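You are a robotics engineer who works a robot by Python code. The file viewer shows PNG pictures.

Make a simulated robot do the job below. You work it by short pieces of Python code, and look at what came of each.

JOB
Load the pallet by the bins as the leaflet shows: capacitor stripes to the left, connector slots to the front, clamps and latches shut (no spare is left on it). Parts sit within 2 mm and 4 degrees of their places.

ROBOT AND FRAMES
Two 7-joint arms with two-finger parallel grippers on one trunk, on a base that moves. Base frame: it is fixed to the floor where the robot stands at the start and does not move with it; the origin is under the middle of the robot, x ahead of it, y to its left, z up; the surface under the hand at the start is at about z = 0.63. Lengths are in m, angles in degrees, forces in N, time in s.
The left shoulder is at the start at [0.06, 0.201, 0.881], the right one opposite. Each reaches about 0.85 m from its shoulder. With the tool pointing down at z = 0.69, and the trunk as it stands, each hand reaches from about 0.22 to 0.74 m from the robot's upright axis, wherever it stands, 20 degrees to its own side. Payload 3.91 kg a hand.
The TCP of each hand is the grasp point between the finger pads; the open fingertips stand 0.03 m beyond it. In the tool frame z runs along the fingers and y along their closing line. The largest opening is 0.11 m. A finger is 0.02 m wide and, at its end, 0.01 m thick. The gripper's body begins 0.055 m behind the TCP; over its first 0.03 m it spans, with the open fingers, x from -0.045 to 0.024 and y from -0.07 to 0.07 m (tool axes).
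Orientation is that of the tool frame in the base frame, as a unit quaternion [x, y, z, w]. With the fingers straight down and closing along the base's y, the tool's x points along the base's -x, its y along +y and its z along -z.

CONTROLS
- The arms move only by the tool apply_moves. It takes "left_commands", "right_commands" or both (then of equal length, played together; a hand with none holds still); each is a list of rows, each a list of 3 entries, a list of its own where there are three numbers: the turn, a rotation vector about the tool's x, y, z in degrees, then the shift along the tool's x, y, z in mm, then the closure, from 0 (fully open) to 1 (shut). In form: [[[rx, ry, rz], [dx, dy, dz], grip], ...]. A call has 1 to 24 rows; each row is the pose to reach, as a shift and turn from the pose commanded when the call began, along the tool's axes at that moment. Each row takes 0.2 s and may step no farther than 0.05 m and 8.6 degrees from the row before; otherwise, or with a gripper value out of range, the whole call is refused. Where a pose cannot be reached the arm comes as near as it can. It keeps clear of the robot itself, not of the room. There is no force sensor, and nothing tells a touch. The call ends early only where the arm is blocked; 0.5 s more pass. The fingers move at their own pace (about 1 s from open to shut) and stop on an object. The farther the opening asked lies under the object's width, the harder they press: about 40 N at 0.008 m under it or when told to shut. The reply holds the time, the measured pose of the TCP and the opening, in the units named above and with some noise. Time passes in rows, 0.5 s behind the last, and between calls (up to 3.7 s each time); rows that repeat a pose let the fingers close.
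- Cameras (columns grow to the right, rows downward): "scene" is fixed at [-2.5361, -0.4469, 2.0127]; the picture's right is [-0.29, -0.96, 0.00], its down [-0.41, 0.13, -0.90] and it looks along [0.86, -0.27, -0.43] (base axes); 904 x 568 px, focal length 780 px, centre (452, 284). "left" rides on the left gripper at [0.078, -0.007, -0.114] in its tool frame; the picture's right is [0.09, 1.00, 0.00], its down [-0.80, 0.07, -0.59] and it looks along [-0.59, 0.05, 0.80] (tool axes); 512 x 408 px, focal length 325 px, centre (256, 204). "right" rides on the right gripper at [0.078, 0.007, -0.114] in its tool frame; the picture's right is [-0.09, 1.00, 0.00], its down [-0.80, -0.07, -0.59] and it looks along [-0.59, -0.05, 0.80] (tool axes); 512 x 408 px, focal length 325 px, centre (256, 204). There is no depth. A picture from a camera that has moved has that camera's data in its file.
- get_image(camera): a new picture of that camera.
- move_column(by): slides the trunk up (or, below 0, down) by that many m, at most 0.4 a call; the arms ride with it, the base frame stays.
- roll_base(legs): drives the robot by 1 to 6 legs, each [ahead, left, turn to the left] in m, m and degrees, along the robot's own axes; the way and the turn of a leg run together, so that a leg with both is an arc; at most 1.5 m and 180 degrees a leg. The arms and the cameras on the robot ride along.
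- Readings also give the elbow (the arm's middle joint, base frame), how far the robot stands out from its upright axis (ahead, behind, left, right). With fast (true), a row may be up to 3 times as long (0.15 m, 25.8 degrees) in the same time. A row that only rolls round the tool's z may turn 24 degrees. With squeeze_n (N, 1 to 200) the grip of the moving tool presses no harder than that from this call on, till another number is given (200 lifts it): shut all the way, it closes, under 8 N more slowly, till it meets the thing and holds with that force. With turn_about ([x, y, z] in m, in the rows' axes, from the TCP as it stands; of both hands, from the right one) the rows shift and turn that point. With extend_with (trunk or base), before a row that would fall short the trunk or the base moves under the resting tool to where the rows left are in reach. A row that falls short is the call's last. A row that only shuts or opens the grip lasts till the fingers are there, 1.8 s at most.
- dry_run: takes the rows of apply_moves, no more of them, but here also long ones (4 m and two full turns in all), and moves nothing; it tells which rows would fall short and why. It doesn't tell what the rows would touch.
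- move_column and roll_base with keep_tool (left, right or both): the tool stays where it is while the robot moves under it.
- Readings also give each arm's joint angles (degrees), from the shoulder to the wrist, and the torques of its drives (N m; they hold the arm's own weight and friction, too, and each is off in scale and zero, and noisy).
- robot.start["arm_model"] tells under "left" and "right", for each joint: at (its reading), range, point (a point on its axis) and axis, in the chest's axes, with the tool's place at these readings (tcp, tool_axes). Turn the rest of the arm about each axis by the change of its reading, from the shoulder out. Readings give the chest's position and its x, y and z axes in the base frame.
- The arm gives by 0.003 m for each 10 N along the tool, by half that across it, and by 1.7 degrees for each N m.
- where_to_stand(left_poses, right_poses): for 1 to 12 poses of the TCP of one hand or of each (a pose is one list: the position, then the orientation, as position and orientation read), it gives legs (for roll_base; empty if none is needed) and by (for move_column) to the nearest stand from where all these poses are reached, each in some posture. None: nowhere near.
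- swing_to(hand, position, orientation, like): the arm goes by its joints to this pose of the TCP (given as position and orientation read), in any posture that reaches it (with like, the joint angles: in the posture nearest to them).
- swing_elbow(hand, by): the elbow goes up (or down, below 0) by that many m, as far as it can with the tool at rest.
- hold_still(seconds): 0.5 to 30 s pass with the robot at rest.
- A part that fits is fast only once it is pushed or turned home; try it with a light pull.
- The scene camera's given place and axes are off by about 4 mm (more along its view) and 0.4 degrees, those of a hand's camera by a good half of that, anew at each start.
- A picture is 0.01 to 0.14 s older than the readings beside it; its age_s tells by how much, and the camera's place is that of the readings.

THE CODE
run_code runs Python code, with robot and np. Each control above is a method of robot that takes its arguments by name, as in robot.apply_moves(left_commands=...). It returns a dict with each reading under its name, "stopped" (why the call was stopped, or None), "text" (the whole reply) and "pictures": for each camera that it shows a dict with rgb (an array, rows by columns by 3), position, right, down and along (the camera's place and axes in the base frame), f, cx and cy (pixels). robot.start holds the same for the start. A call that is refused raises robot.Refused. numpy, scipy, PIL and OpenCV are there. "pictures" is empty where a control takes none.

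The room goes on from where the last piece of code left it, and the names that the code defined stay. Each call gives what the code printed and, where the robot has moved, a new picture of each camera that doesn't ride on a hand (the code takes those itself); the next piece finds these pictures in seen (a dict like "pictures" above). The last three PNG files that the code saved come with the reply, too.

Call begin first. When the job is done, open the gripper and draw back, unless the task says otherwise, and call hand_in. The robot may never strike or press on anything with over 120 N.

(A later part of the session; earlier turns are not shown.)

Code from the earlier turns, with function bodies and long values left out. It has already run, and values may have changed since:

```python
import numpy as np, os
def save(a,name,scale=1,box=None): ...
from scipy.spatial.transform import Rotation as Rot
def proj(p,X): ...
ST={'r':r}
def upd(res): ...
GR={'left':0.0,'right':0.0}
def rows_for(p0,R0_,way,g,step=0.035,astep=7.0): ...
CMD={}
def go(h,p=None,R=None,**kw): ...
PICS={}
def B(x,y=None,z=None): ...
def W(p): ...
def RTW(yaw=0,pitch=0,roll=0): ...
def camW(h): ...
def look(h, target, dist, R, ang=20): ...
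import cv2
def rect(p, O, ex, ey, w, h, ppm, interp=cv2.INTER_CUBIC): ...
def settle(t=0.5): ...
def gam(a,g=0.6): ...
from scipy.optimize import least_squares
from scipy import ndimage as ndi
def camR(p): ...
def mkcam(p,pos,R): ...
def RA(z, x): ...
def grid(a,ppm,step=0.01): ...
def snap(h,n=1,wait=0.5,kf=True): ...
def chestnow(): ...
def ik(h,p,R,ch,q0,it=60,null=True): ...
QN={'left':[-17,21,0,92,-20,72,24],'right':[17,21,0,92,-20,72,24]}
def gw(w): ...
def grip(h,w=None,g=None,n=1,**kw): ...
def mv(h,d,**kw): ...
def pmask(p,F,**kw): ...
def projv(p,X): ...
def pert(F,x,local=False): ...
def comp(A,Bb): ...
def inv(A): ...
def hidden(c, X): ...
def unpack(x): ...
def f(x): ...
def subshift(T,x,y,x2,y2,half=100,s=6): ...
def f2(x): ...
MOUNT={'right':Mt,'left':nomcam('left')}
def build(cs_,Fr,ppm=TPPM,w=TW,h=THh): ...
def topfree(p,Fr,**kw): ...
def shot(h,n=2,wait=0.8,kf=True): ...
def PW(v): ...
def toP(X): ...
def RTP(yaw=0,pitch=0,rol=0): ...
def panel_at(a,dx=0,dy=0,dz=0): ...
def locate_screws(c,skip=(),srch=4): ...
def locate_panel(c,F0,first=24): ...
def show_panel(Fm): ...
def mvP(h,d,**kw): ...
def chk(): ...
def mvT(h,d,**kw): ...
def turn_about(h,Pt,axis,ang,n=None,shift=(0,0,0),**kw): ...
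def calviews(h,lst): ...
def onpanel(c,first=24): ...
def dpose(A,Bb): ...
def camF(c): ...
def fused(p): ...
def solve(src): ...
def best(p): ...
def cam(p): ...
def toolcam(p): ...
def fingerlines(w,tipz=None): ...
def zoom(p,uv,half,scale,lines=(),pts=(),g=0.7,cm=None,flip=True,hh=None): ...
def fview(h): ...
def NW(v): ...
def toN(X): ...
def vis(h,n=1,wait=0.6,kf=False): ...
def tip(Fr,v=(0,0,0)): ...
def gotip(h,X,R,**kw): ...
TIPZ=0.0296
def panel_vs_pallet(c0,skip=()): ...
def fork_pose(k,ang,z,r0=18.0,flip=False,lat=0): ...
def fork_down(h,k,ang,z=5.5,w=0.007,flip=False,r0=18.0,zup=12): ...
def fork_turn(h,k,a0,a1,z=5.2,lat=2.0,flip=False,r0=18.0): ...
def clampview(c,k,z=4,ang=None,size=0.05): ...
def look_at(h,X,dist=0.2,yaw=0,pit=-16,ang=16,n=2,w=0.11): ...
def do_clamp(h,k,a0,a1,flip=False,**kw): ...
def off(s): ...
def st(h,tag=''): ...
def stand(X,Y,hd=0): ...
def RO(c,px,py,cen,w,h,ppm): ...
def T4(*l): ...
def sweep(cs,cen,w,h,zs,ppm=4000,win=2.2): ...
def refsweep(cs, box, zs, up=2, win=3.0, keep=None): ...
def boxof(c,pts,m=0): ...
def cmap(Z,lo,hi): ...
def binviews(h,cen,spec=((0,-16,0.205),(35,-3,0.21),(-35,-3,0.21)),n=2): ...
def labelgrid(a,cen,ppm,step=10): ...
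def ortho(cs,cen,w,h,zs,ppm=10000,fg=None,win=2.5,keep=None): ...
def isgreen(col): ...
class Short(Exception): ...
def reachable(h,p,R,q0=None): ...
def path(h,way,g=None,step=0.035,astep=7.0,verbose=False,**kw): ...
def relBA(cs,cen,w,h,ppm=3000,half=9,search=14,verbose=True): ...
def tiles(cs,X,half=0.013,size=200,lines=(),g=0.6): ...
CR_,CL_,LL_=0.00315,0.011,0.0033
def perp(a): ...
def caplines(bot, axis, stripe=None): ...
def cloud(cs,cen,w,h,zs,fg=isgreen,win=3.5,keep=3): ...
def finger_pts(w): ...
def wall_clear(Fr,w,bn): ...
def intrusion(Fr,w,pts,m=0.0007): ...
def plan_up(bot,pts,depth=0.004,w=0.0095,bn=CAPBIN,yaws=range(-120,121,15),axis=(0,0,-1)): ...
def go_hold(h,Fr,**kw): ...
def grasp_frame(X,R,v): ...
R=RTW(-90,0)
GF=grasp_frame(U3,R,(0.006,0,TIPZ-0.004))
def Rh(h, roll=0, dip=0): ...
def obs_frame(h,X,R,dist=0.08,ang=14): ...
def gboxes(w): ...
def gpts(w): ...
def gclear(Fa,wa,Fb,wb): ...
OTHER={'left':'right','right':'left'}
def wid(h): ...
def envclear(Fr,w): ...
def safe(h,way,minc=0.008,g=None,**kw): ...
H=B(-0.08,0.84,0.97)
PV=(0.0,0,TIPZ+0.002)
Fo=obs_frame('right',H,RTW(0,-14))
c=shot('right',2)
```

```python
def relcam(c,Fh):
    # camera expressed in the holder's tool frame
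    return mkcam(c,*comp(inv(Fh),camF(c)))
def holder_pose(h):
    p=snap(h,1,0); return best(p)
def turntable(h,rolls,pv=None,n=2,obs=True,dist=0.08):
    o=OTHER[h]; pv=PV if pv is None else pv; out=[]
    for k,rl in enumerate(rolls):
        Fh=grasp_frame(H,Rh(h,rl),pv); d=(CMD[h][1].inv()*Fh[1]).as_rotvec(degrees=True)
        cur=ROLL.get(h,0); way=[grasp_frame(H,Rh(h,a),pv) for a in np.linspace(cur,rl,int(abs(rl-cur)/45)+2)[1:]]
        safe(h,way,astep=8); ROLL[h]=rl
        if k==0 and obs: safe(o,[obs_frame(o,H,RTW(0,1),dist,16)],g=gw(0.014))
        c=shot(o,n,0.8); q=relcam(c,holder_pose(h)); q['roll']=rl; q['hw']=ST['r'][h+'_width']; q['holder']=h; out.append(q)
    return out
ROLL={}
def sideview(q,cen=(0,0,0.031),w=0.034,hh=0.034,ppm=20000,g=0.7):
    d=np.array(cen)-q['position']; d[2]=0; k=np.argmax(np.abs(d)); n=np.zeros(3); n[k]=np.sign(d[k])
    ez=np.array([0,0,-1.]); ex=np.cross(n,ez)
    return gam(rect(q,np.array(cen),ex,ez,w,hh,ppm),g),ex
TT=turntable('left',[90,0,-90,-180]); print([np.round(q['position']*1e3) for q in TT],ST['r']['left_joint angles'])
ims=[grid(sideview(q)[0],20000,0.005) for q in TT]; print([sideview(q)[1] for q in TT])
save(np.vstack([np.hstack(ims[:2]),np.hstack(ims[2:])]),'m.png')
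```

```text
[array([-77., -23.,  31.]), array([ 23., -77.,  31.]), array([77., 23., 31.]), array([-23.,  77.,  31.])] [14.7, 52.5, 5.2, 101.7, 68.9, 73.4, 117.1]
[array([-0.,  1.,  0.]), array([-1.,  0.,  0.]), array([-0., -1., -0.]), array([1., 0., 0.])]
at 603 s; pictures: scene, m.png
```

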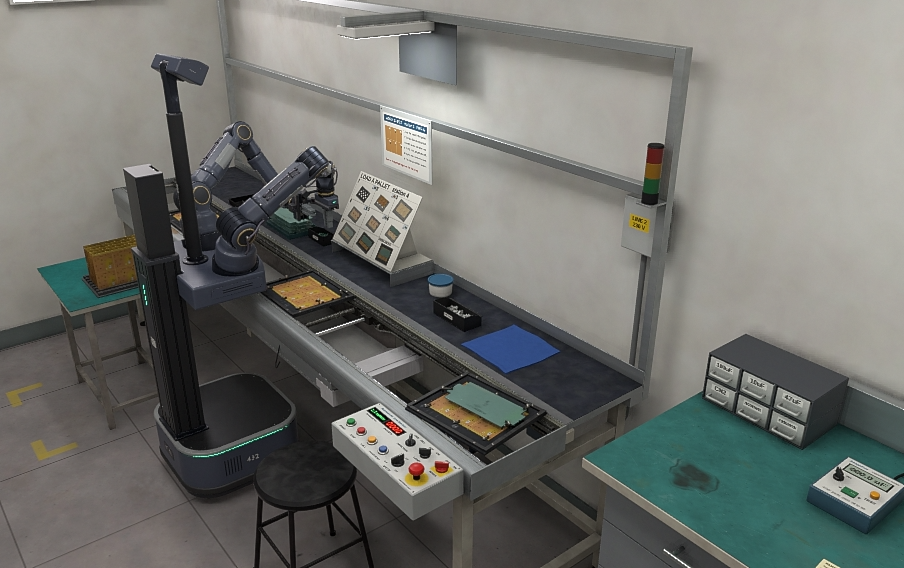

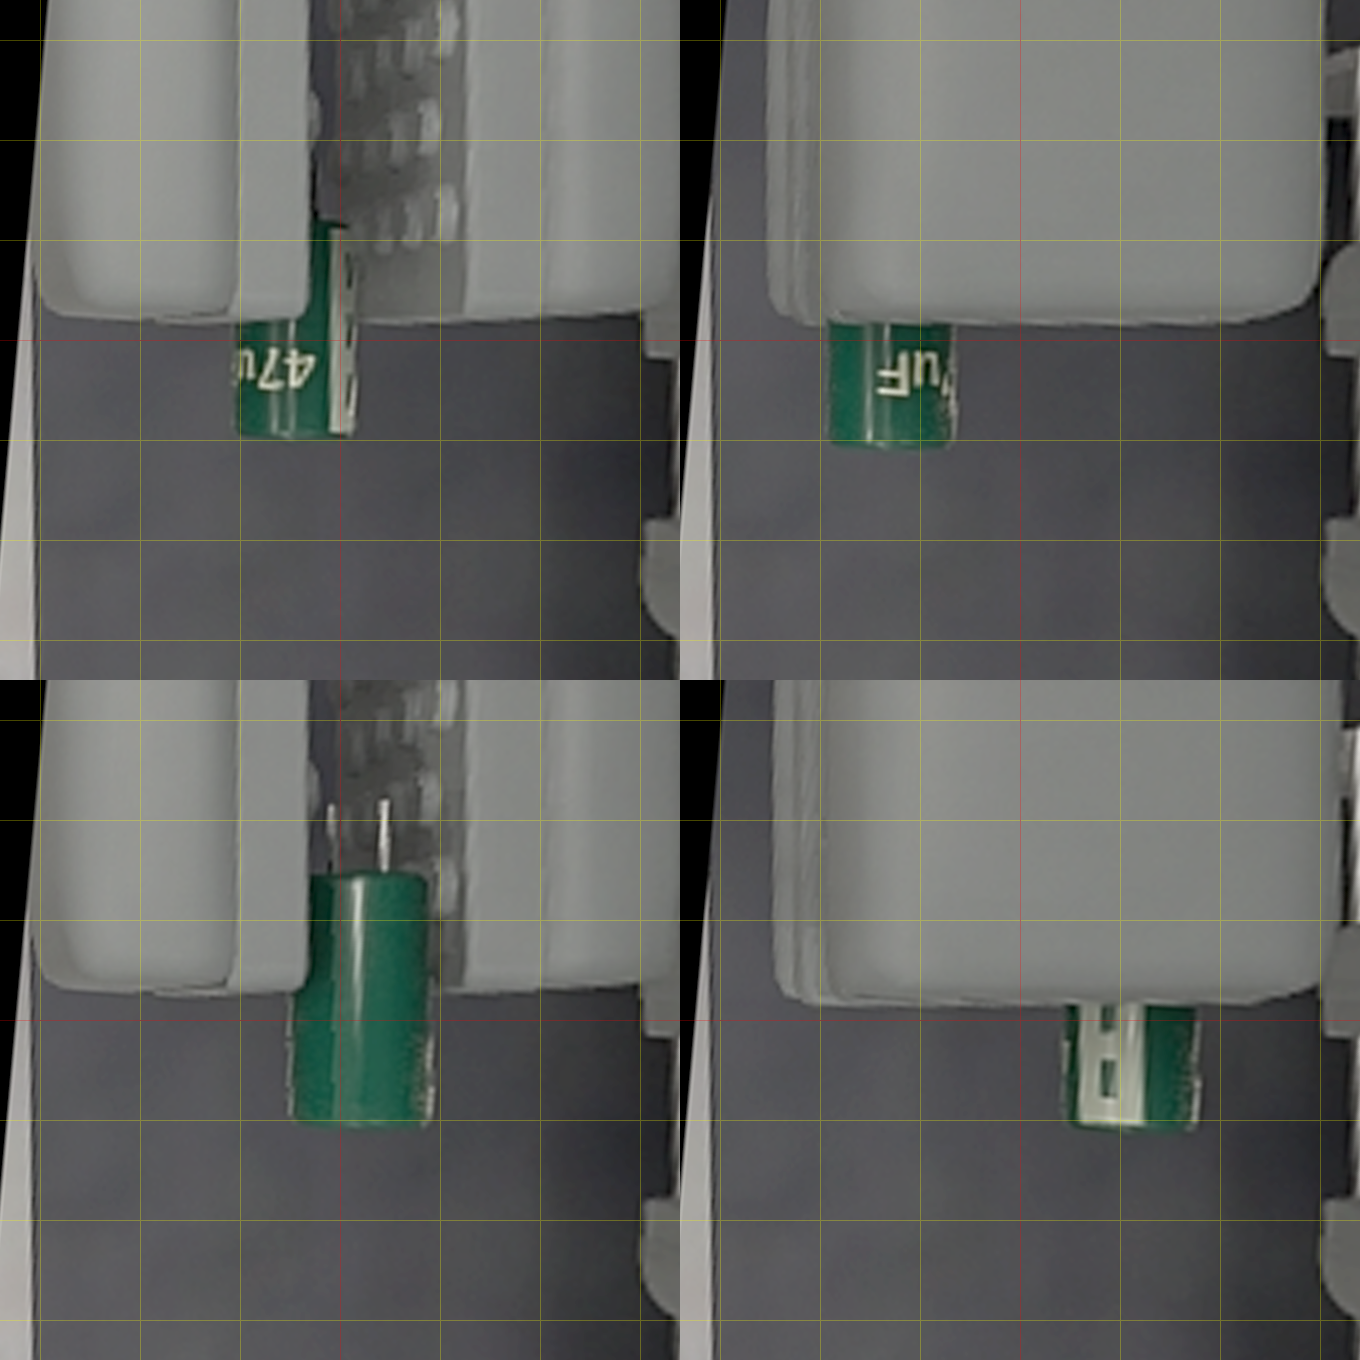

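```python
def profile(q,X,Tn,Nn,R=5.0,tl=1.5,step=0.25):
    # colour profile across an edge: X point, Tn tangent, Nn outward normal (3D)
    uv=proj(q,X); t=proj(q,X+Tn*1e-4)-uv; t/=np.linalg.norm(t); n=np.array([-t[1],t[0]])
    if n@(proj(q,X+Nn*1e-4)-uv)<0: n=-n
    s=np.arange(-R,R+1e-9,step); k=np.linspace(-tl,tl,5)
    P=(uv+s[:,None,None]*n+k[None,:,None]*t-0.5).astype(np.float32)
    if P[...,1].min()<0.5 or P[...,0].min()<0.5 or P[...,0].max()>510: return None
    im=q.get('f32')
    if im is None: im=q['f32']=q['rgb'].astype(np.float32)
    return uv,n,s,cv2.remap(im,P[...,0],P[...,1],cv2.INTER_CUBIC).mean(1)
def peak(s,g,i):
    if 0<i<len(g)-1:
        d=g[i-1]-2*g[i]+g[i+1]
        if d<0: return s[i]+0.5*(g[i-1]-g[i+1])/d*(s[1]-s[0])
    return s[i]
def find_edge(q,X,Tn,Nn,R=5.0,thr=5,frac=0.35):
    p=profile(q,X,Tn,Nn,R+1)
    if p is None: return None
    uv,n,s,c=p; d=ndi.gaussian_filter1d(c,2,axis=0,order=1)/0.25; g=np.linalg.norm(d,axis=1)
    pk=[i for i in range(4,len(g)-4) if g[i]>=g[i-1] and g[i]>g[i+1] and g[i]>max(thr,frac*g.max())]
    if not pk: return None
    return uv+n*peak(s,g,pk[-1]),n
def find_ridge(q,X,Tn,Nn,R=3.0,thr=6):
    p=profile(q,X,Tn,Nn,R+3)
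    if p is None: return None
    uv,n,s,c=p; l=c.mean(1); g=ndi.gaussian_filter1d(l,3.2)-ndi.gaussian_filter1d(l,9)
    m=np.abs(s)<=R; i=np.argmax(np.where(m,g,-1e9))
    if g[i]<thr*0.3: return None
    return uv+n*peak(s,g,i),n
EX,EY,EZ=np.eye(3)
def finger_edges(q):
    # silhouette samples of the holder's fingertips, tool frame
    cp=q['position']; w=q['hw']; out=[]
    if abs(cp[1])>abs(cp[0]):
        sy=np.sign(cp[1]); y=sy*(w/2+0.008)
        for sx in (1,-1):
            for z in np.arange(0.016,0.0255,0.0012): out.append((np.array([sx*0.0102,y,z]),EZ,sx*EX,'fs'))
        for x in np.arange(-0.005,0.0051,0.001): out.append((np.array([x,sy*(w/2+0.002),TIPZ]),EX,EZ,'ft'))
    else:
        for sy in (1,-1):
            for y in np.arange(0.0018,0.0062,0.001): out.append((np.array([0,sy*(w/2+y),TIPZ]),EY,EZ,'ft'))
    return out
def hidden_by_fingers(q,X,m=0.0007):
    # does the sight line to X, or its continuation, pass a finger?
    o=q['position']; P=o+(X-o)*np.linspace(0.7,1.3,40)[:,None]
    return ((np.abs(P[:,0])<0.0102+m)&(np.abs(P[:,1])>q['hw']/2-m)&(np.abs(P[:,1])<q['hw']/2+0.012)&(P[:,2]<TIPZ+m)).any()
def cap_samples(q,Fc):
    O,R=Fc; a=R.apply(EZ); out=[]
    for z in np.arange(0.0009,0.0102,0.0005):
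        C=O+a*z; v=q['position']-C; v-=a*(v@a); D=np.linalg.norm(v); v/=D; u=np.cross(a,v); k=CR_/D
        for s in (1,-1): out.append((C+CR_*(s*u*np.sqrt(1-k*k)+v*k),a,s*u,'cs'))
    v=q['position']-O; v-=a*(v@a); v/=np.linalg.norm(v); u=np.cross(a,v)
    for t in (-0.0021,0.0021,0.0): 
        out.append((O+a*CL_+u*t,u,a,'ct'))
    lead=[O+R.apply([s*0.00125,0,0]) for s in (1,-1)]; sep=abs((lead[0]-lead[1])@u)
    for t in np.arange(-0.0022,0.0023,0.00055):
        if min(abs(t-(l-O)@u) for l in lead)>0.00065: out.append((O+u*t,u,-a,'cb'))
    if sep>0.0011:
        for l in lead:
            for z in np.arange(0.0008,0.0029,0.0004): out.append((l-a*z,a,u,'ld'))
    return [o for o in out if not hidden_by_fingers(q,o[0])]
def shifted(q,d): return mkcam(q,q['position']+(q['right']*d[0]+q['down']*d[1])*1e-3,camR(q))
def covered_by_part(q,X,Fc,rad,length):
    o=q['position']; P=o+(X-o)*np.linspace(0.7,1.3,60)[:,None]; L=Fc[1].inv().apply(P-Fc[0])
    return ((np.hypot(L[:,0],L[:,1])<rad+0.0008)&(L[:,2]>-0.004)&(L[:,2]<length+0.001)).any()
BIAS=dict(fs=0,ft=0,cs=0,ct=0,cb=0,ld=0)
def fit_part(views,Fc,samples=cap_samples,covered=lambda q,X,F:covered_by_part(q,X,F,CR_,CL_),radii=(7,4,2.5,2),grip_pt=None,verbose=True,roll_sd=6):
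    n=len(views); sh=np.zeros((n,2)); kinds=['fs','cs']; bias=np.zeros(2)
    for R_ in radii:
        obs=[]
        for i,q0 in enumerate(views):
            q=shifted(q0,sh[i])
            for X,Tn,Nn,k in [e for e in finger_edges(q) if not covered(q,e[0],Fc)]+samples(q,Fc):
                r=find_ridge(q,X,Tn,Nn,min(R_,3.5)) if k=='ld' else find_edge(q,X,Tn,Nn,R_)
                if r is not None: obs.append((i,X if k[0]=='f' else Fc[1].inv().apply(X-Fc[0]),r[0],r[1],k))
        I=np.array([o[0] for o in obs]);Xs=np.array([o[1] for o in obs]);UV=np.array([o[2] for o in obs]);N=np.array([o[3] for o in obs]);K=np.array([o[4] for o in obs]); isf=np.array([k[0]=='f' for k in K])
        def res(x):
            F=pert(Fc,x[:6],True); P=np.where(isf[:,None],Xs,F[0]+F[1].apply(Xs)); r=np.zeros(len(I))
            for i,q0 in enumerate(views):
                m=I==i; r[m]=((UV[m]-projv(shifted(q0,x[8+2*i:10+2*i]),P[m]))*N[m]).sum(1)
            return r-(K=='fs')*x[6]-(K=='cs')*x[7]
        def f_(x):
            F=pert(Fc,x[:6],True); a=F[1].apply(EZ)
            zc=np.array([0,0,TIPZ-0.002]); G=grip_pt(F) if grip_pt else F[0]+a*((zc-F[0])@a)
            return np.r_[res(x)/0.25,x[8:]/0.8,x[:3]/3,x[3:5]/10,x[5]/roll_sd,x[6:8]/1.5,G[1]*1e3/0.03]
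        s=least_squares(f_,np.r_[np.zeros(6),bias,sh.ravel()],loss='cauchy',f_scale=1.5 if R_<3 else 4); r=res(s.x)
        Fc=pert(Fc,s.x[:6],True); sh=s.x[8:].reshape(n,2); bias=s.x[6:8]
    if verbose:
        print({str(k):(int((K==k).sum()),round(float(np.median(r[K==k])),2),round(float(np.median(np.abs(r[K==k]))),2)) for k in set(K)},'bias',bias.round(2),'shift',sh.round(2).tolist())
        print('origin',np.round(Fc[0]*1e3,2),'axis',Fc[1].apply(EZ).round(4),'x',Fc[1].apply(EX).round(3))
    return Fc,[shifted(q,sh[i]) for i,q in enumerate(views)]
def capframe(bot,axis,stripe):
    a=np.array(axis,float);a/=np.linalg.norm(a);x=-np.array(stripe,float);x-=a*(x@a);x/=np.linalg.norm(x)
    return np.array(bot,float),Rot.from_matrix(np.array([x,np.cross(a,x),a]).T)
def capL(Fc,q=None):
    L=caplines(Fc[0],Fc[1].apply(EZ),-Fc[1].apply(EX))
    if q is not None:
        a=Fc[1].apply(EZ);u=np.cross(a,q['position']-Fc[0]);u/=np.linalg.norm(u)
        L+=[(np.array([Fc[0]+s*u*CR_,Fc[0]+s*u*CR_+a*CL_]),(255,0,0)) for s in (1,-1)]
    return L
def showfit(views,Fc,lines=capL,half=0.012,size=390,cen=None):
    o=[]
    for q in views:
        fl=[(np.array([X-Tn*4e-4,X+Tn*4e-4]),(0,255,255)) for X,Tn,Nn,k in finger_edges(q)]
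        o.append(tiles([q],np.array([Fc[0][0]/2,0,TIPZ+0.001]) if cen is None else cen,half,size,lines(Fc,q)+fl,g=0.7))
    return np.hstack(o)
RL={'left':[-163.4,-73.4,16.6,106.6],'right':[163.4,73.4,-16.6,-106.6]}
TT=turntable('left',RL['left'],obs=False); print([np.round(q['position']*1e3) for q in TT],ST['r']['left_joint angles'])
a=np.radians(131); Fc0=capframe((0.0061,0,0.0251),(0,0,1),(np.cos(a),np.sin(a),0))
Fc,TV=fit_part(TT,Fc0)
save(showfit(TV,Fc),'m.png')
```

```text
[array([-0., 80., 31.]), array([80.,  0., 31.]), array([  1., -80.,  31.]), array([-80.,  -0.,  31.])] [46.1, 66.8, 49.9, 102.0, 31.5, 47.3, -145.1]
{'fs': (24, -0.0, 0.07), 'ft': (34, 0.01, 0.27), 'ld': (17, -0.07, 0.3), 'cb': (1, 1.84, 1.84), 'ct': (11, 0.05, 0.39), 'cs': (63, -0.0, 0.29)} bias [ 1.94 -0.26] shift [[0.33, 1.0], [0.66, -0.85], [0.32, 0.74], [0.54, 0.57]]
origin [ 5.19 -0.05 24.88] axis [0.0772 0.0216 0.9968] x [ 0.397 -0.918 -0.011]
at 615 s; pictures: scene, m.png
```

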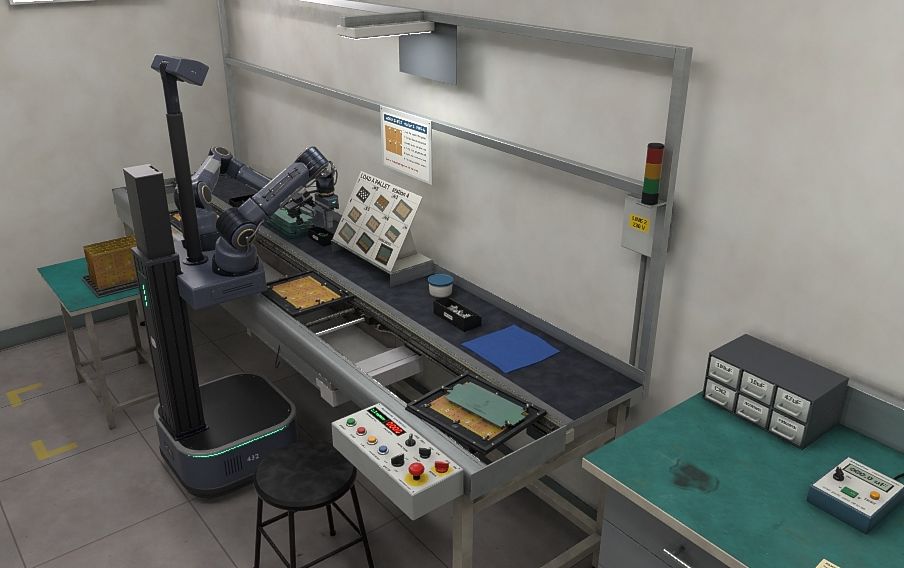

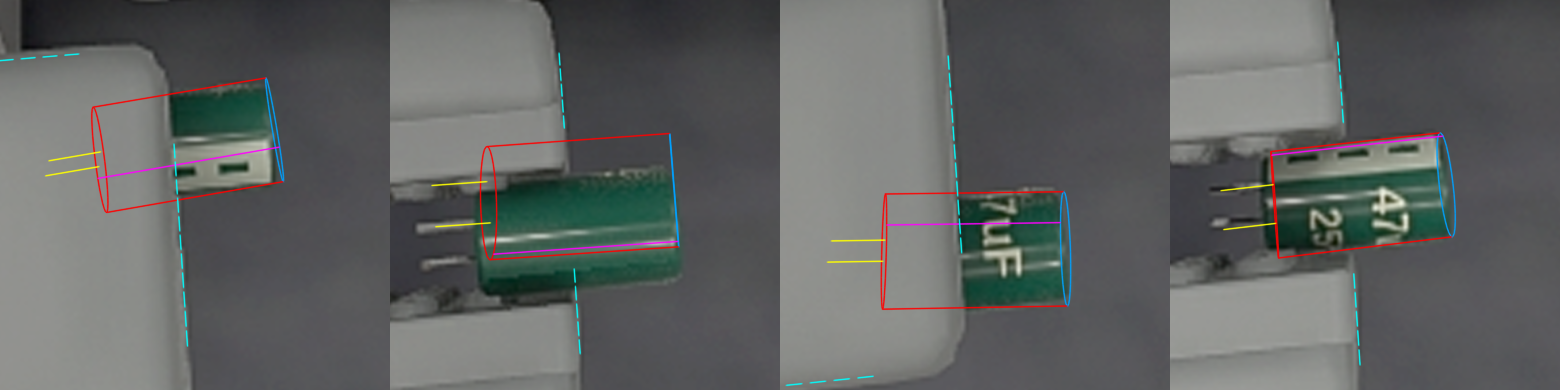

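```python
CW=np.array([[1/3,1/3,1/3],[-1.0,1.0,0],[0,1.5,-1.5]]).T
def find_edge(q,X,Tn,Nn,R=5.0,thr=19):
    p=profile(q,X,Tn,Nn,R+2.5)
    if p is None: return None
    uv,n,s,c=p; c=c@CW; bg=c[-5:].mean(0)
    if np.abs(c[-7:]-bg).max()>9: return None
    D=np.linalg.norm(c-bg,axis=1); k=np.nonzero(D>thr)[0]
    if not len(k) or k[-1]<6: return None
    k=k[-1]; seg=c[k-6:k+1]; j=k-6+np.argmax(np.linalg.norm(seg-bg,axis=1)); d=c[j]-bg; t=(c-bg)@d/(d@d)
    while j<len(t)-1 and t[j+1]>0.5: j+=1
    if j>=len(t)-1: return None
    return uv+n*(s[j]+0.25*(t[j]-0.5)/(t[j]-t[j+1])),n
def fit_part(views,Fc,samples=cap_samples,covered=lambda q,X,F:covered_by_part(q,X,F,CR_,CL_),radii=(8,5,3,2.5),grip_pt=None,verbose=True,roll_sd=6):
    n=len(views); sh=np.zeros((n,2)); bias=np.array([1.9,0.0])
    for it,R_ in enumerate(radii):
        obs=[]
        for i,q0 in enumerate(views):
            q=shifted(q0,sh[i])
            for X,Tn,Nn,k in [e for e in finger_edges(q) if not covered(q,e[0],Fc)]+samples(q,Fc):
                if k=='ld' and it==0: continue
                r=find_ridge(q,X,Tn,Nn,min(R_,3.5)) if k=='ld' else find_edge(q,X,Tn,Nn,R_+(2 if k=='fs' else 0))
                if r is not None: obs.append((i,X if k[0]=='f' else Fc[1].inv().apply(X-Fc[0]),r[0],r[1],k))
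        I=np.array([o[0] for o in obs]);Xs=np.array([o[1] for o in obs]);UV=np.array([o[2] for o in obs]);N=np.array([o[3] for o in obs]);K=np.array([o[4] for o in obs]); isf=np.array([k[0]=='f' for k in K])
        def res(x):
            F=pert(Fc,x[:6],True); P=np.where(isf[:,None],Xs,F[0]+F[1].apply(Xs)); r=np.zeros(len(I))
            for i,q0 in enumerate(views):
                m=I==i; r[m]=((UV[m]-projv(shifted(q0,x[8+2*i:10+2*i]),P[m]))*N[m]).sum(1)
            return r-(K=='fs')*x[6]-(K=='cs')*x[7]
        def f_(x):
            F=pert(Fc,x[:6],True); a=F[1].apply(EZ); s_=x[8:].reshape(n,2)
            zc=np.array([0,0,TIPZ-0.002]); G=grip_pt(F) if grip_pt else F[0]+a*((zc-F[0])@a)
            return np.r_[res(x)/0.25,(s_-s_.mean(0)).ravel()/0.4,s_.mean(0)/1.5,x[:3]/3,x[3:5]/10,x[5]/roll_sd,(x[6:8]-[1.9,0])/1.0,G[1]*1e3/0.03]
        def loss(z):
            sc=(1.5 if R_<4 else 5)**2; m=np.arange(len(z))<len(I); t=1+z/sc
            return np.array([np.where(m,sc*np.log(t),z),np.where(m,1/t,1),np.where(m,-1/t**2/sc,0)])
        s=least_squares(f_,np.r_[np.zeros(6),bias,sh.ravel()],loss=loss); r=res(s.x)
        Fc=pert(Fc,s.x[:6],True); sh=s.x[8:].reshape(n,2); bias=s.x[6:8]
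    if verbose:
        print({str(k):(int((K==k).sum()),round(float(np.median(r[K==k])),2),round(float(np.median(np.abs(r[K==k]))),2)) for k in set(K)},'bias',bias.round(2),'shift',sh.round(2).tolist())
        print('origin',np.round(Fc[0]*1e3,2),'axis',Fc[1].apply(EZ).round(4),'x',Fc[1].apply(EX).round(3))
    return Fc,[shifted(q,sh[i]) for i,q in enumerate(views)]
Fc,TV=fit_part(TT,Fc0)
save(showfit(TV,Fc),'m.png')
```

```text
{'fs': (32, 0.01, 0.08), 'ft': (34, 0.0, 0.2), 'ld': (20, 0.03, 0.12), 'cb': (3, 3.07, 3.07), 'ct': (12, -0.01, 0.46), 'cs': (74, 0.0, 0.18)} bias [ 1.91 -0.29] shift [[0.3, 1.04], [0.79, 1.28], [0.3, 0.77], [0.52, 0.43]]
origin [ 5.57  0.01 24.89] axis [ 0.0122 -0.0052  0.9999] x [ 0.603 -0.798 -0.012]
at 615 s; pictures: m.png
```

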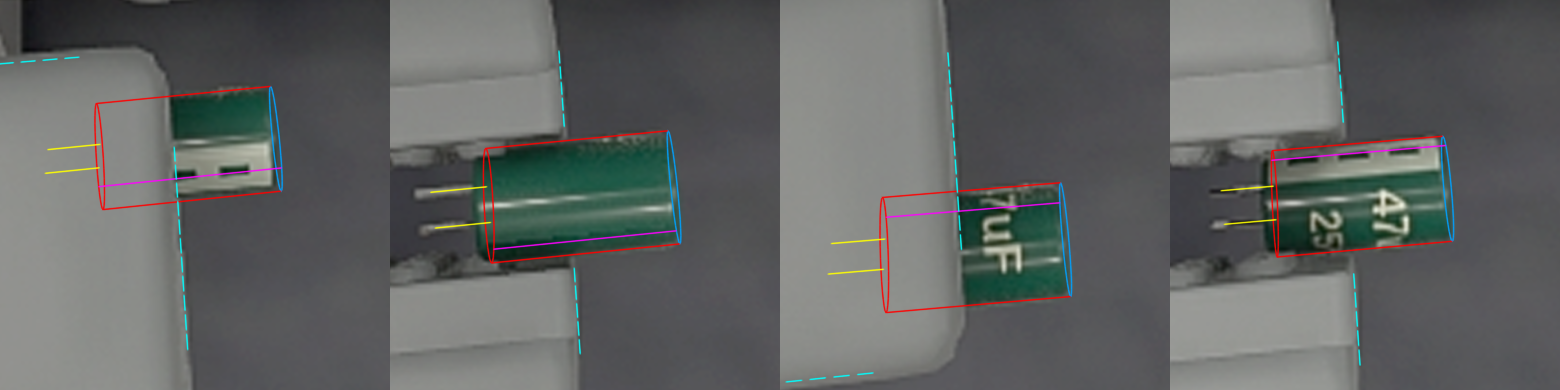

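```python
CL_,LL_=0.0116,0.0035
Fc=(Fc[0]-Fc[1].apply([0,0,0.0006]),Fc[1]); Fc,TV=fit_part(TT,Fc,radii=(3,2.5))
FLIP=Rot.from_euler('x',180,degrees=True)
def taker_frame(Fw,xo=0.004,depth=0.0045,back=0):
    R=Fw[1]*FLIP; return grasp_frame(Fw[0]+Fw[1].apply([0,0,CL_]),R,(xo,0,TIPZ-depth+back))
def roll_to(h,rl,pv=None):
    pv=PV if pv is None else pv; cur=ROLL.get(h,0); safe(h,[grasp_frame(H,Rh(h,a),pv) for a in np.linspace(cur,rl,int(abs(rl-cur)/45)+2)[1:]],astep=8); ROLL[h]=rl
roll_to('left',26); snap('left')
Fw=comp(best(snap('left',1,0)),Fc)
safe('right',[(CMD['right'][0]+B(0.1,-0.02,0.03),CMD['right'][1]),grasp_frame(H+B(0.1,0,0),Rh('right',0,30),PV),taker_frame(Fw,back=0.05)],g=gw(0.012),step=0.025); snap('right')
safe('right',[taker_frame(Fw,back=0.025)],step=0.012); snap('right')
safe('right',[taker_frame(Fw,back=0.007)],minc=0.004,step=0.006)
def both(Fw,lines=capL,half=0.018,size=700):
    o=[]
    for h in ('right','left'):
        c=shot(h,2,0.4); fl=[(comp(cc,(l,Rot.identity()))[0],(0,255,255)) for hh,cc in ((h,c['tool']),(OTHER[h],best(snap(OTHER[h],1,0)))) for l in fingerlines(ST['r'][hh+'_width'])]
        o.append(tiles([c],Fw[0]+Fw[1].apply([0,0,0.007]),half,size,lines(Fw,c)+fl,g=0.7)); PICS['ho_'+h]=c
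    save(np.hstack(o),'m.png')
both(Fw); print(ST['r']['right_joint angles'],ST['r']['left_joint angles'])
```

```text
{'fs': (32, 0.02, 0.09), 'ft': (34, 0.01, 0.19), 'ld': (12, 0.78, 1.6), 'cb': (2, 1.22, 1.22), 'ct': (11, 0.09, 0.41), 'cs': (48, -0.03, 0.24)} bias [ 1.93 -0.27] shift [[0.32, 1.03], [0.72, 0.55], [0.31, 0.77], [0.52, 0.44]]
origin [ 5.69  0.01 24.25] axis [-0.0031 -0.0051  1.    ] x [ 0.57  -0.822 -0.002]
Traceback (most recent call last):
  File "code85", line 17, in both
    c=shot(h,2,0.4); fl=[(comp(cc,(l,Rot.identity()))[0],(0,255,255)) for hh,cc in ((h,c['tool']),(OTHER[h],best(snap(OTHER[h],1,0)))) for l in fingerlines(ST['r'][hh+'_width'])]
  File "code45", line 3, in shot
    def shot(h,n=2,wait=0.8,kf=True): return cam(snap(h,n,wait,kf))
                                                 ~~~~^^^^^^^^^^^^^
  File "code26", line 22, in snap
    if wait: settle(wait)
             ~~~~~~^^^^^^
  File "code19", line 2, in settle
    def settle(t=0.5): return upd(robot.hold_still(seconds=t))
                                  ~~~~~~~~~~~~~~~~^^^^^^^^^^^
Refused: 0.4 is not a number from 0.5 to 30
at 626 s; pictures: scene
```

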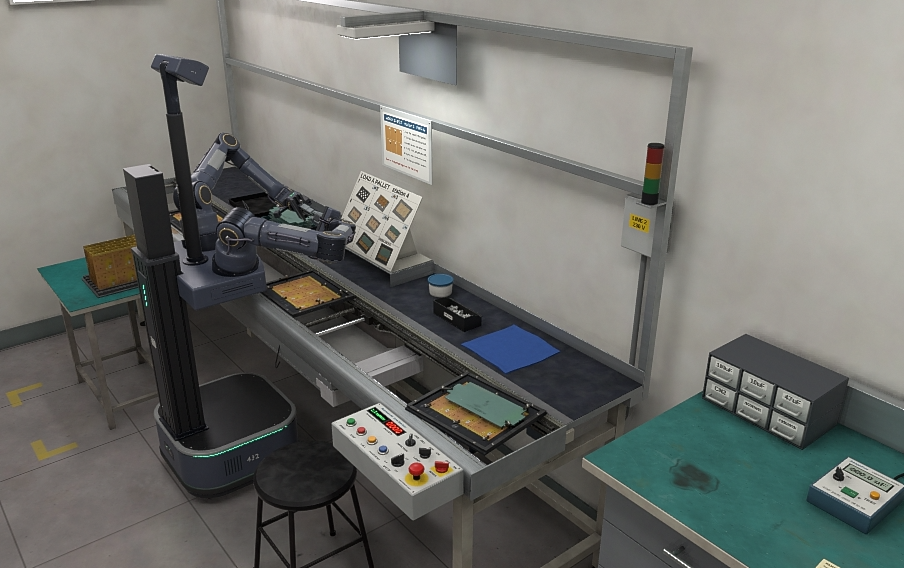

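```python
def settle(t=0.5): return upd(robot.hold_still(seconds=max(t,0.5)))
Fc,TV=fit_part(TT,Fc)
Fw=comp(best(snap('left',1,0)),Fc)
both(Fw); print(ST['r']['right_joint angles'],ST['r']['left_joint angles'],W(ST['r']['right_elbow']))
```

```text
{'fs': (32, 0.02, 0.07), 'ft': (34, -0.02, 0.21), 'ld': (24, -0.01, 0.08), 'cb': (5, 0.41, 0.41), 'ct': (12, 0.34, 0.71), 'cs': (64, 0.01, 0.18)} bias [ 1.92 -0.25] shift [[0.32, 1.03], [0.74, 1.27], [0.32, 0.77], [0.49, 0.45]]
origin [ 5.67  0.02 24.17] axis [-0.0011 -0.0053  1.    ] x [ 0.615 -0.788 -0.004]
[51.7, 79.8, 64.2, 101.5, 5.2, 41.2, 11.2] [35.6, 58.4, 33.6, 102.0, 49.8, 56.2, -77.8] [0.3985 0.6446 1.0325]
at 627 s; pictures: scene, m.png
```

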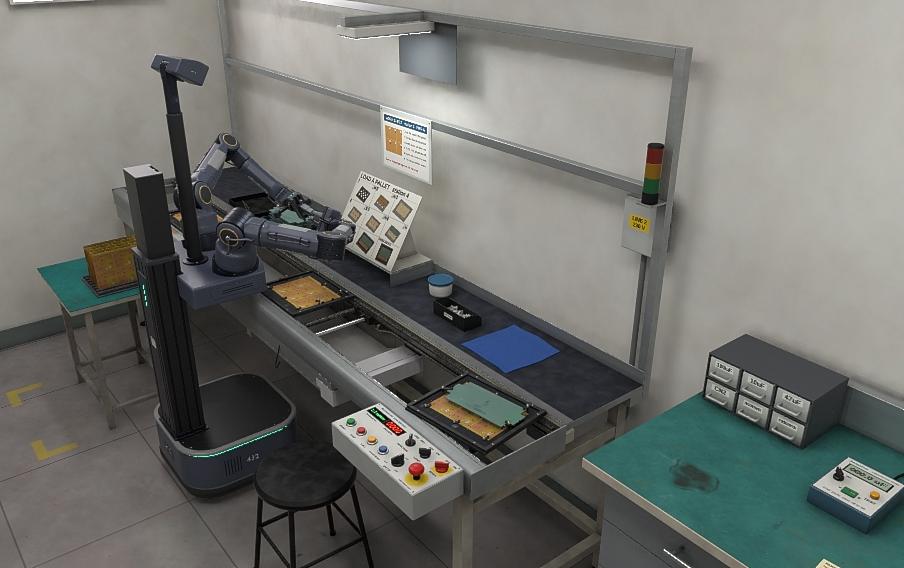

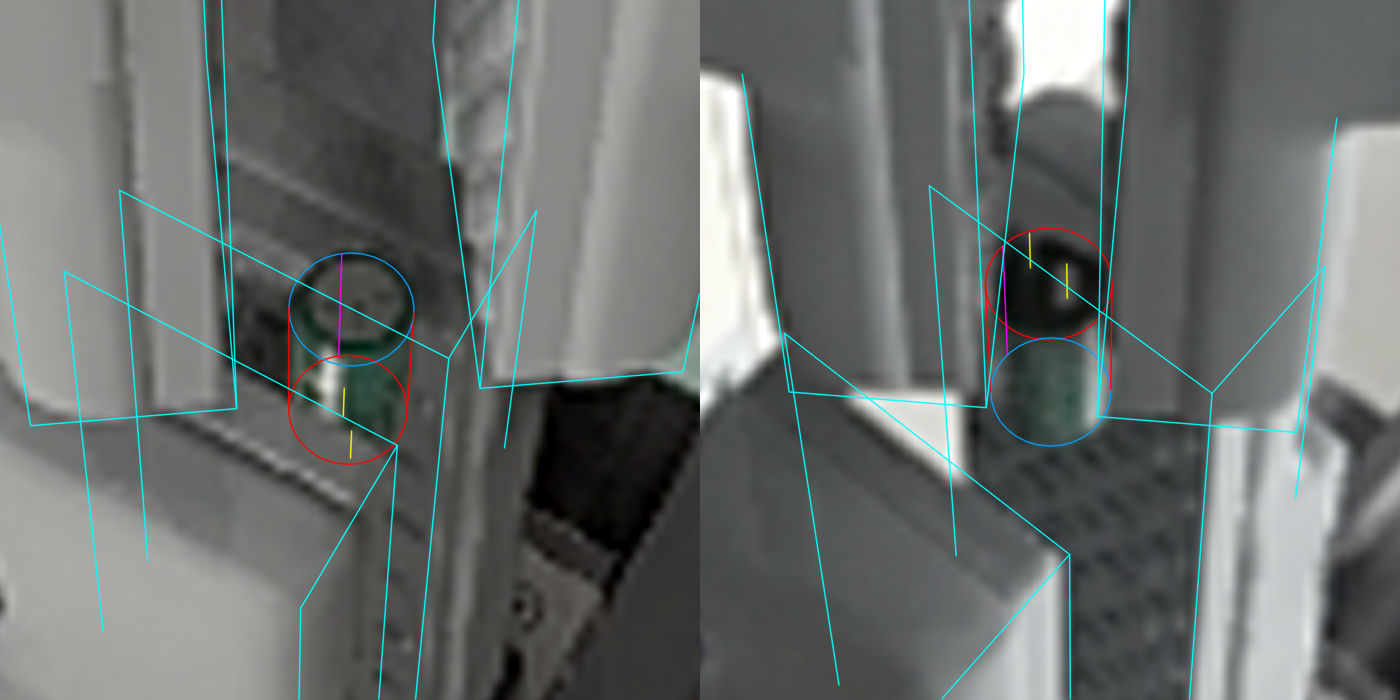

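```python
def take(Fw,taker='right',frame=taker_frame,sq=8,**kw):
    giver=OTHER[taker]
    safe(taker,[frame(Fw,back=0.0,**kw)],minc=0.0007,step=0.002); settle()
    grip(taker,g=1,squeeze_n=sq); settle(0.6); w=ST['r'][taker+'_width']
    if not 0.004<w<0.016: print('bad width',w); raise Short()
    grip(giver,ST['r'][giver+'_width']+0.006); settle()
    mvT(giver,(0,0,-12),step=0.004); mvT(giver,(0,0,-50),step=0.02); print('held',ST['r'][taker+'_width'])
take(Fw)
def to_station(h,rl,pv=None):
    pv=PV if pv is None else pv; safe(h,[grasp_frame(H,Rh(h,rl),pv)]); ROLL[h]=rl
def to_observer(o):
    s=1 if o=='right' else -1; Fo=obs_frame(o,H,RTW(0,1),0.08,16)
    safe(o,[grasp_frame(H+B(0.1*s,0,0),Rh(o,0,30),PV),(Fo[0]+B(0.12*s,-0.02,0.03),Fo[1]),Fo],g=gw(0.014),step=0.03)
to_station('right',16.6); to_observer('left')
TT=turntable('right',RL['right'],obs=False); print([np.round(q['position']*1e3) for q in TT],ST['r']['right_joint angles'])
Fb0=capframe((0.004,0,TIPZ-0.0045+CL_),(0,0,-1),(-1,0,0))
Fb,TV=fit_part(TT,Fb0)
save(showfit(TV,Fb,cen=np.array([0.002,0,0.033])),'m.png')
```

```text
right width 0.0057 None
left width 0.0135 None
held 0.0057
[array([  0., -80.,  31.]), array([80., -0., 32.]), array([ 0., 80., 32.]), array([-80.,   0.,  32.])] [57.1, 104.5, 87.6, 101.7, -42.2, 49.1, -87.2]
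{'fs': (32, -0.03, 0.18), 'ft': (32, 0.04, 0.34), 'ld': (24, -0.03, 0.05), 'cb': (22, 0.02, 0.16), 'ct': (2, 0.26, 1.02), 'cs': (72, 0.01, 0.23)} bias [ 1.55 -0.09] shift [[-0.04, 0.15], [-0.48, -0.01], [-0.5, -0.05], [-0.24, -0.21]]
origin [ 4.39 -0.04 35.72] axis [-0.0181  0.0024 -0.9998] x [ 0.999  0.036 -0.018]
at 658 s; pictures: scene, m.png
```

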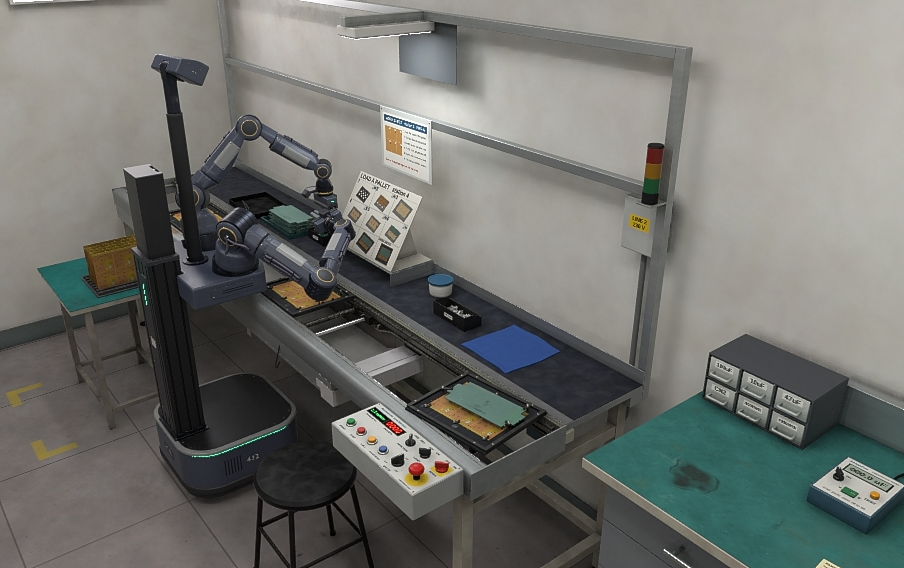

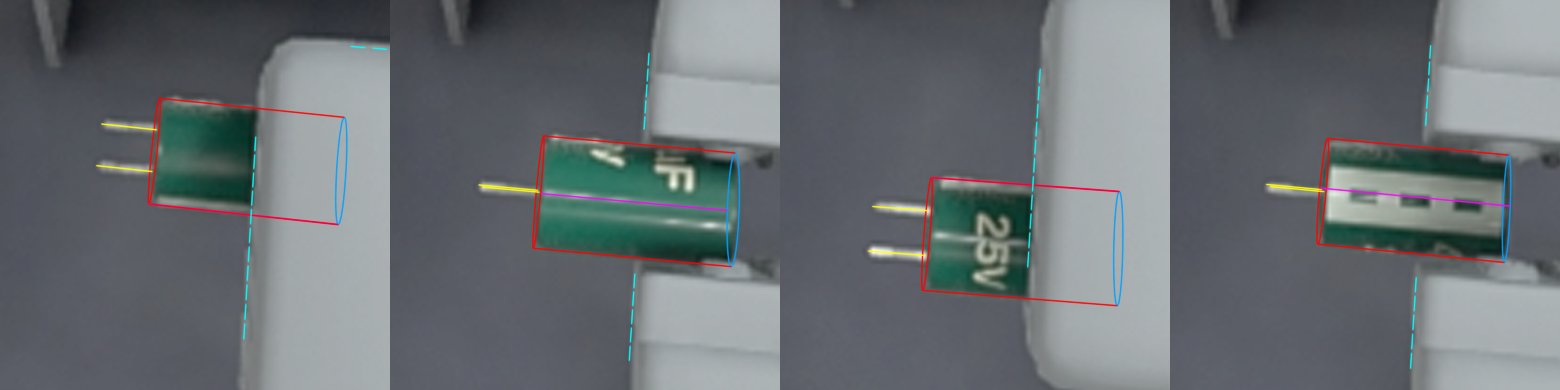

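```python
def elbow_up(h,zmin=1.06):
    if ST['r'][h+'_elbow'][2]<zmin:
        res=upd(robot.swing_elbow(hand=h,by=0.15)); print(h,'elbow',W(res[h+'_elbow']),res['stopped'])
print(W(ST['r']['right_elbow'])); elbow_up('right')
def find_stripe(q,X,Tn,Nn,R=3.0):
    p=profile(q,X,Tn,Nn,R+1)
    if p is None: return None
    uv,n,s,c=p; g=-ndi.gaussian_filter1d(c[:,0],2,order=1)/0.25; i=np.argmax(np.where(np.abs(s)<=R,g,-1e9))
    return (uv+n*peak(s,g,i),n) if g[i]>15 else None
_cap_samples0=cap_samples
STH=np.radians(31.5)
def cap_samples(q,Fc):
    out=_cap_samples0(q,Fc); O,R=Fc; a=R.apply(EZ); v=q['position']-O; v-=a*(v@a); v/=np.linalg.norm(v)
    if R.apply(-EX)@v>np.cos(np.radians(30)):
        for s in (1,-1):
            for z in np.arange(0.001,0.0105,0.0008):
                X=O+R.apply([-CR_*np.cos(STH),s*CR_*np.sin(STH),z]); out.append((X,a,R.apply([np.sin(STH),s*np.cos(STH),0]),'st'))
    return [o for o in out if o[3]!='st' or not blocked(q,o[0])]
def blocked(q,X,m=0.0004):
    o=q['position']; P=o+(X-o)*np.linspace(0.7,1.0,30)[:,None]
    return ((np.abs(P[:,0])<0.0106+m)&(np.abs(P[:,1])>q['hw']/2-m)&(np.abs(P[:,1])<q['hw']/2+0.012)&(P[:,2]<TIPZ+m)).any()
_fe=finger_edges
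def finger_edges(q):
    cp=q['position']
    return _fe(q) if min(abs(cp[0]),abs(cp[1]))<0.015 else []
import inspect
def fit_part(views,Fc,samples=None,covered=lambda q,X,F:covered_by_part(q,X,F,CR_,CL_),radii=(8,5,3,2.5),grip_pt=None,verbose=True,roll_sd=10):
    samples=samples or cap_samples
    n=len(views); sh=np.zeros((n,2)); bias=np.array([1.7,0.0,0.0])
    for it,R_ in enumerate(radii):
        obs=[]
        for i,q0 in enumerate(views):
            q=shifted(q0,sh[i])
            for X,Tn,Nn,k in [e for e in finger_edges(q) if not covered(q,e[0],Fc)]+samples(q,Fc):
                if k in('ld','st') and it==0: continue
                r=find_ridge(q,X,Tn,Nn,min(R_,3.5)) if k=='ld' else find_stripe(q,X,Tn,Nn,min(R_,4)) if k=='st' else find_edge(q,X,Tn,Nn,R_+(2 if k=='fs' else 0))
                if r is not None: obs.append((i,X if k[0]=='f' else Fc[1].inv().apply(X-Fc[0]),r[0],r[1],k))
        I=np.array([o[0] for o in obs]);Xs=np.array([o[1] for o in obs]);UV=np.array([o[2] for o in obs]);N=np.array([o[3] for o in obs]);K=np.array([o[4] for o in obs]); isf=np.array([k[0]=='f' for k in K])
        sd=np.array([{'ld':0.12,'st':0.2,'ft':0.4,'ct':0.6}.get(k,0.3) for k in K])
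        def res(x):
            F=pert(Fc,x[:6],True); P=np.where(isf[:,None],Xs,F[0]+F[1].apply(Xs)); r=np.zeros(len(I))
            for i,q0 in enumerate(views):
                m=I==i; r[m]=((UV[m]-projv(shifted(q0,x[9+2*i:11+2*i]),P[m]))*N[m]).sum(1)
            return r-(K=='fs')*x[6]-(K=='cs')*x[7]-(K=='st')*x[8]
        def f_(x):
            F=pert(Fc,x[:6],True); a=F[1].apply(EZ); s_=x[9:].reshape(n,2)
            zc=np.array([0,0,TIPZ-0.002]); G=grip_pt(F) if grip_pt else F[0]+a*((zc-F[0])@a)
            return np.r_[res(x)/sd,(s_-s_.mean(0)).ravel()/0.4,s_.mean(0)/1.5,x[:3]/3,x[3:5]/10,x[5]/roll_sd,(x[6:9]-[1.7,0,0])/1.0,G[1]*1e3/0.03]
        def loss(z):
            sc=(1.5 if R_<4 else 5)**2; m=np.arange(len(z))<len(I); t=1+z/sc
            return np.array([np.where(m,sc*np.log(t),z),np.where(m,1/t,1),np.where(m,-1/t**2/sc,0)])
        s=least_squares(f_,np.r_[np.zeros(6),bias,sh.ravel()],loss=loss); r=res(s.x)
        Fc=pert(Fc,s.x[:6],True); sh=s.x[9:].reshape(n,2); bias=s.x[6:9]
    if verbose:
        print({str(k):(int((K==k).sum()),round(float(np.median(r[K==k])),2),round(float(np.median(np.abs(r[K==k]))),2)) for k in set(K)},'bias',bias.round(2),'shift',sh.round(2).tolist())
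        print('origin',np.round(Fc[0]*1e3,2),'axis',Fc[1].apply(EZ).round(4),'x',Fc[1].apply(EX).round(3))
    return Fc,[shifted(q,sh[i]) for i,q in enumerate(views)]
Fb,TV=fit_part(TT,Fb0)
TT2=turntable('right',[35,112],obs=False)
_cs=cap_samples
Fb2,TV2=fit_part(TT+TT2,Fb0,samples=lambda q,F:[o for o in _cs(q,F) if o[3]!='st'])
Fb,TV=fit_part(TT+TT2,Fb0)
a=showfit(TV,Fb,cen=np.array([0.002,0,0.033]),size=480); save(np.vstack([a[:,:1440],a[:,1440:]]),'m.png')
```

```text
[0.3613 0.6134 0.8899]
right elbow [0.3921 0.6522 1.0464] None
{'fs': (32, -0.03, 0.21), 'ft': (32, 0.05, 0.38), 'ld': (24, -0.02, 0.07), 'st': (24, 0.01, 0.04), 'cb': (22, 0.03, 0.22), 'ct': (2, 0.3, 0.92), 'cs': (72, -0.01, 0.24)} bias [ 1.55 -0.07 -0.41] shift [[-0.04, 0.14], [-0.47, 0.02], [-0.49, -0.06], [-0.25, -0.24]]
origin [ 4.39 -0.   35.72] axis [-0.0165 -0.0019 -0.9999] x [ 0.999 -0.047 -0.016]
{'fs': (32, -0.03, 0.18), 'ft': (32, 0.03, 0.34), 'ld': (48, 0.01, 0.04), 'cb': (32, 0.01, 0.26), 'ct': (2, 0.31, 0.99), 'cs': (108, -0.01, 0.21)} bias [ 1.55 -0.07  0.  ] shift [[-0.03, 0.15], [-0.47, -0.07], [-0.49, -0.05], [-0.25, -0.14], [-0.55, -0.05], [-0.6, -0.08]]
origin [ 4.4  -0.14 35.73] axis [-0.0133  0.0149 -0.9998] x [ 1.    -0.001 -0.013]
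{'fs': (32, -0.03, 0.19), 'ft': (32, 0.02, 0.35), 'ld': (48, 0.02, 0.04), 'st': (24, 0.01, 0.13), 'cb': (32, 0.01, 0.18), 'ct': (2, 0.31, 0.97), 'cs': (108, -0.04, 0.25)} bias [ 1.55 -0.08 -0.41] shift [[-0.03, 0.15], [-0.47, -0.04], [-0.49, -0.05], [-0.25, -0.11], [-0.54, -0.01], [-0.62, -0.05]]
origin [ 4.4  -0.09 35.73] axis [-0.0135  0.0096 -0.9999] x [ 1.    -0.008 -0.014]
at 668 s; pictures: scene, m.png
```

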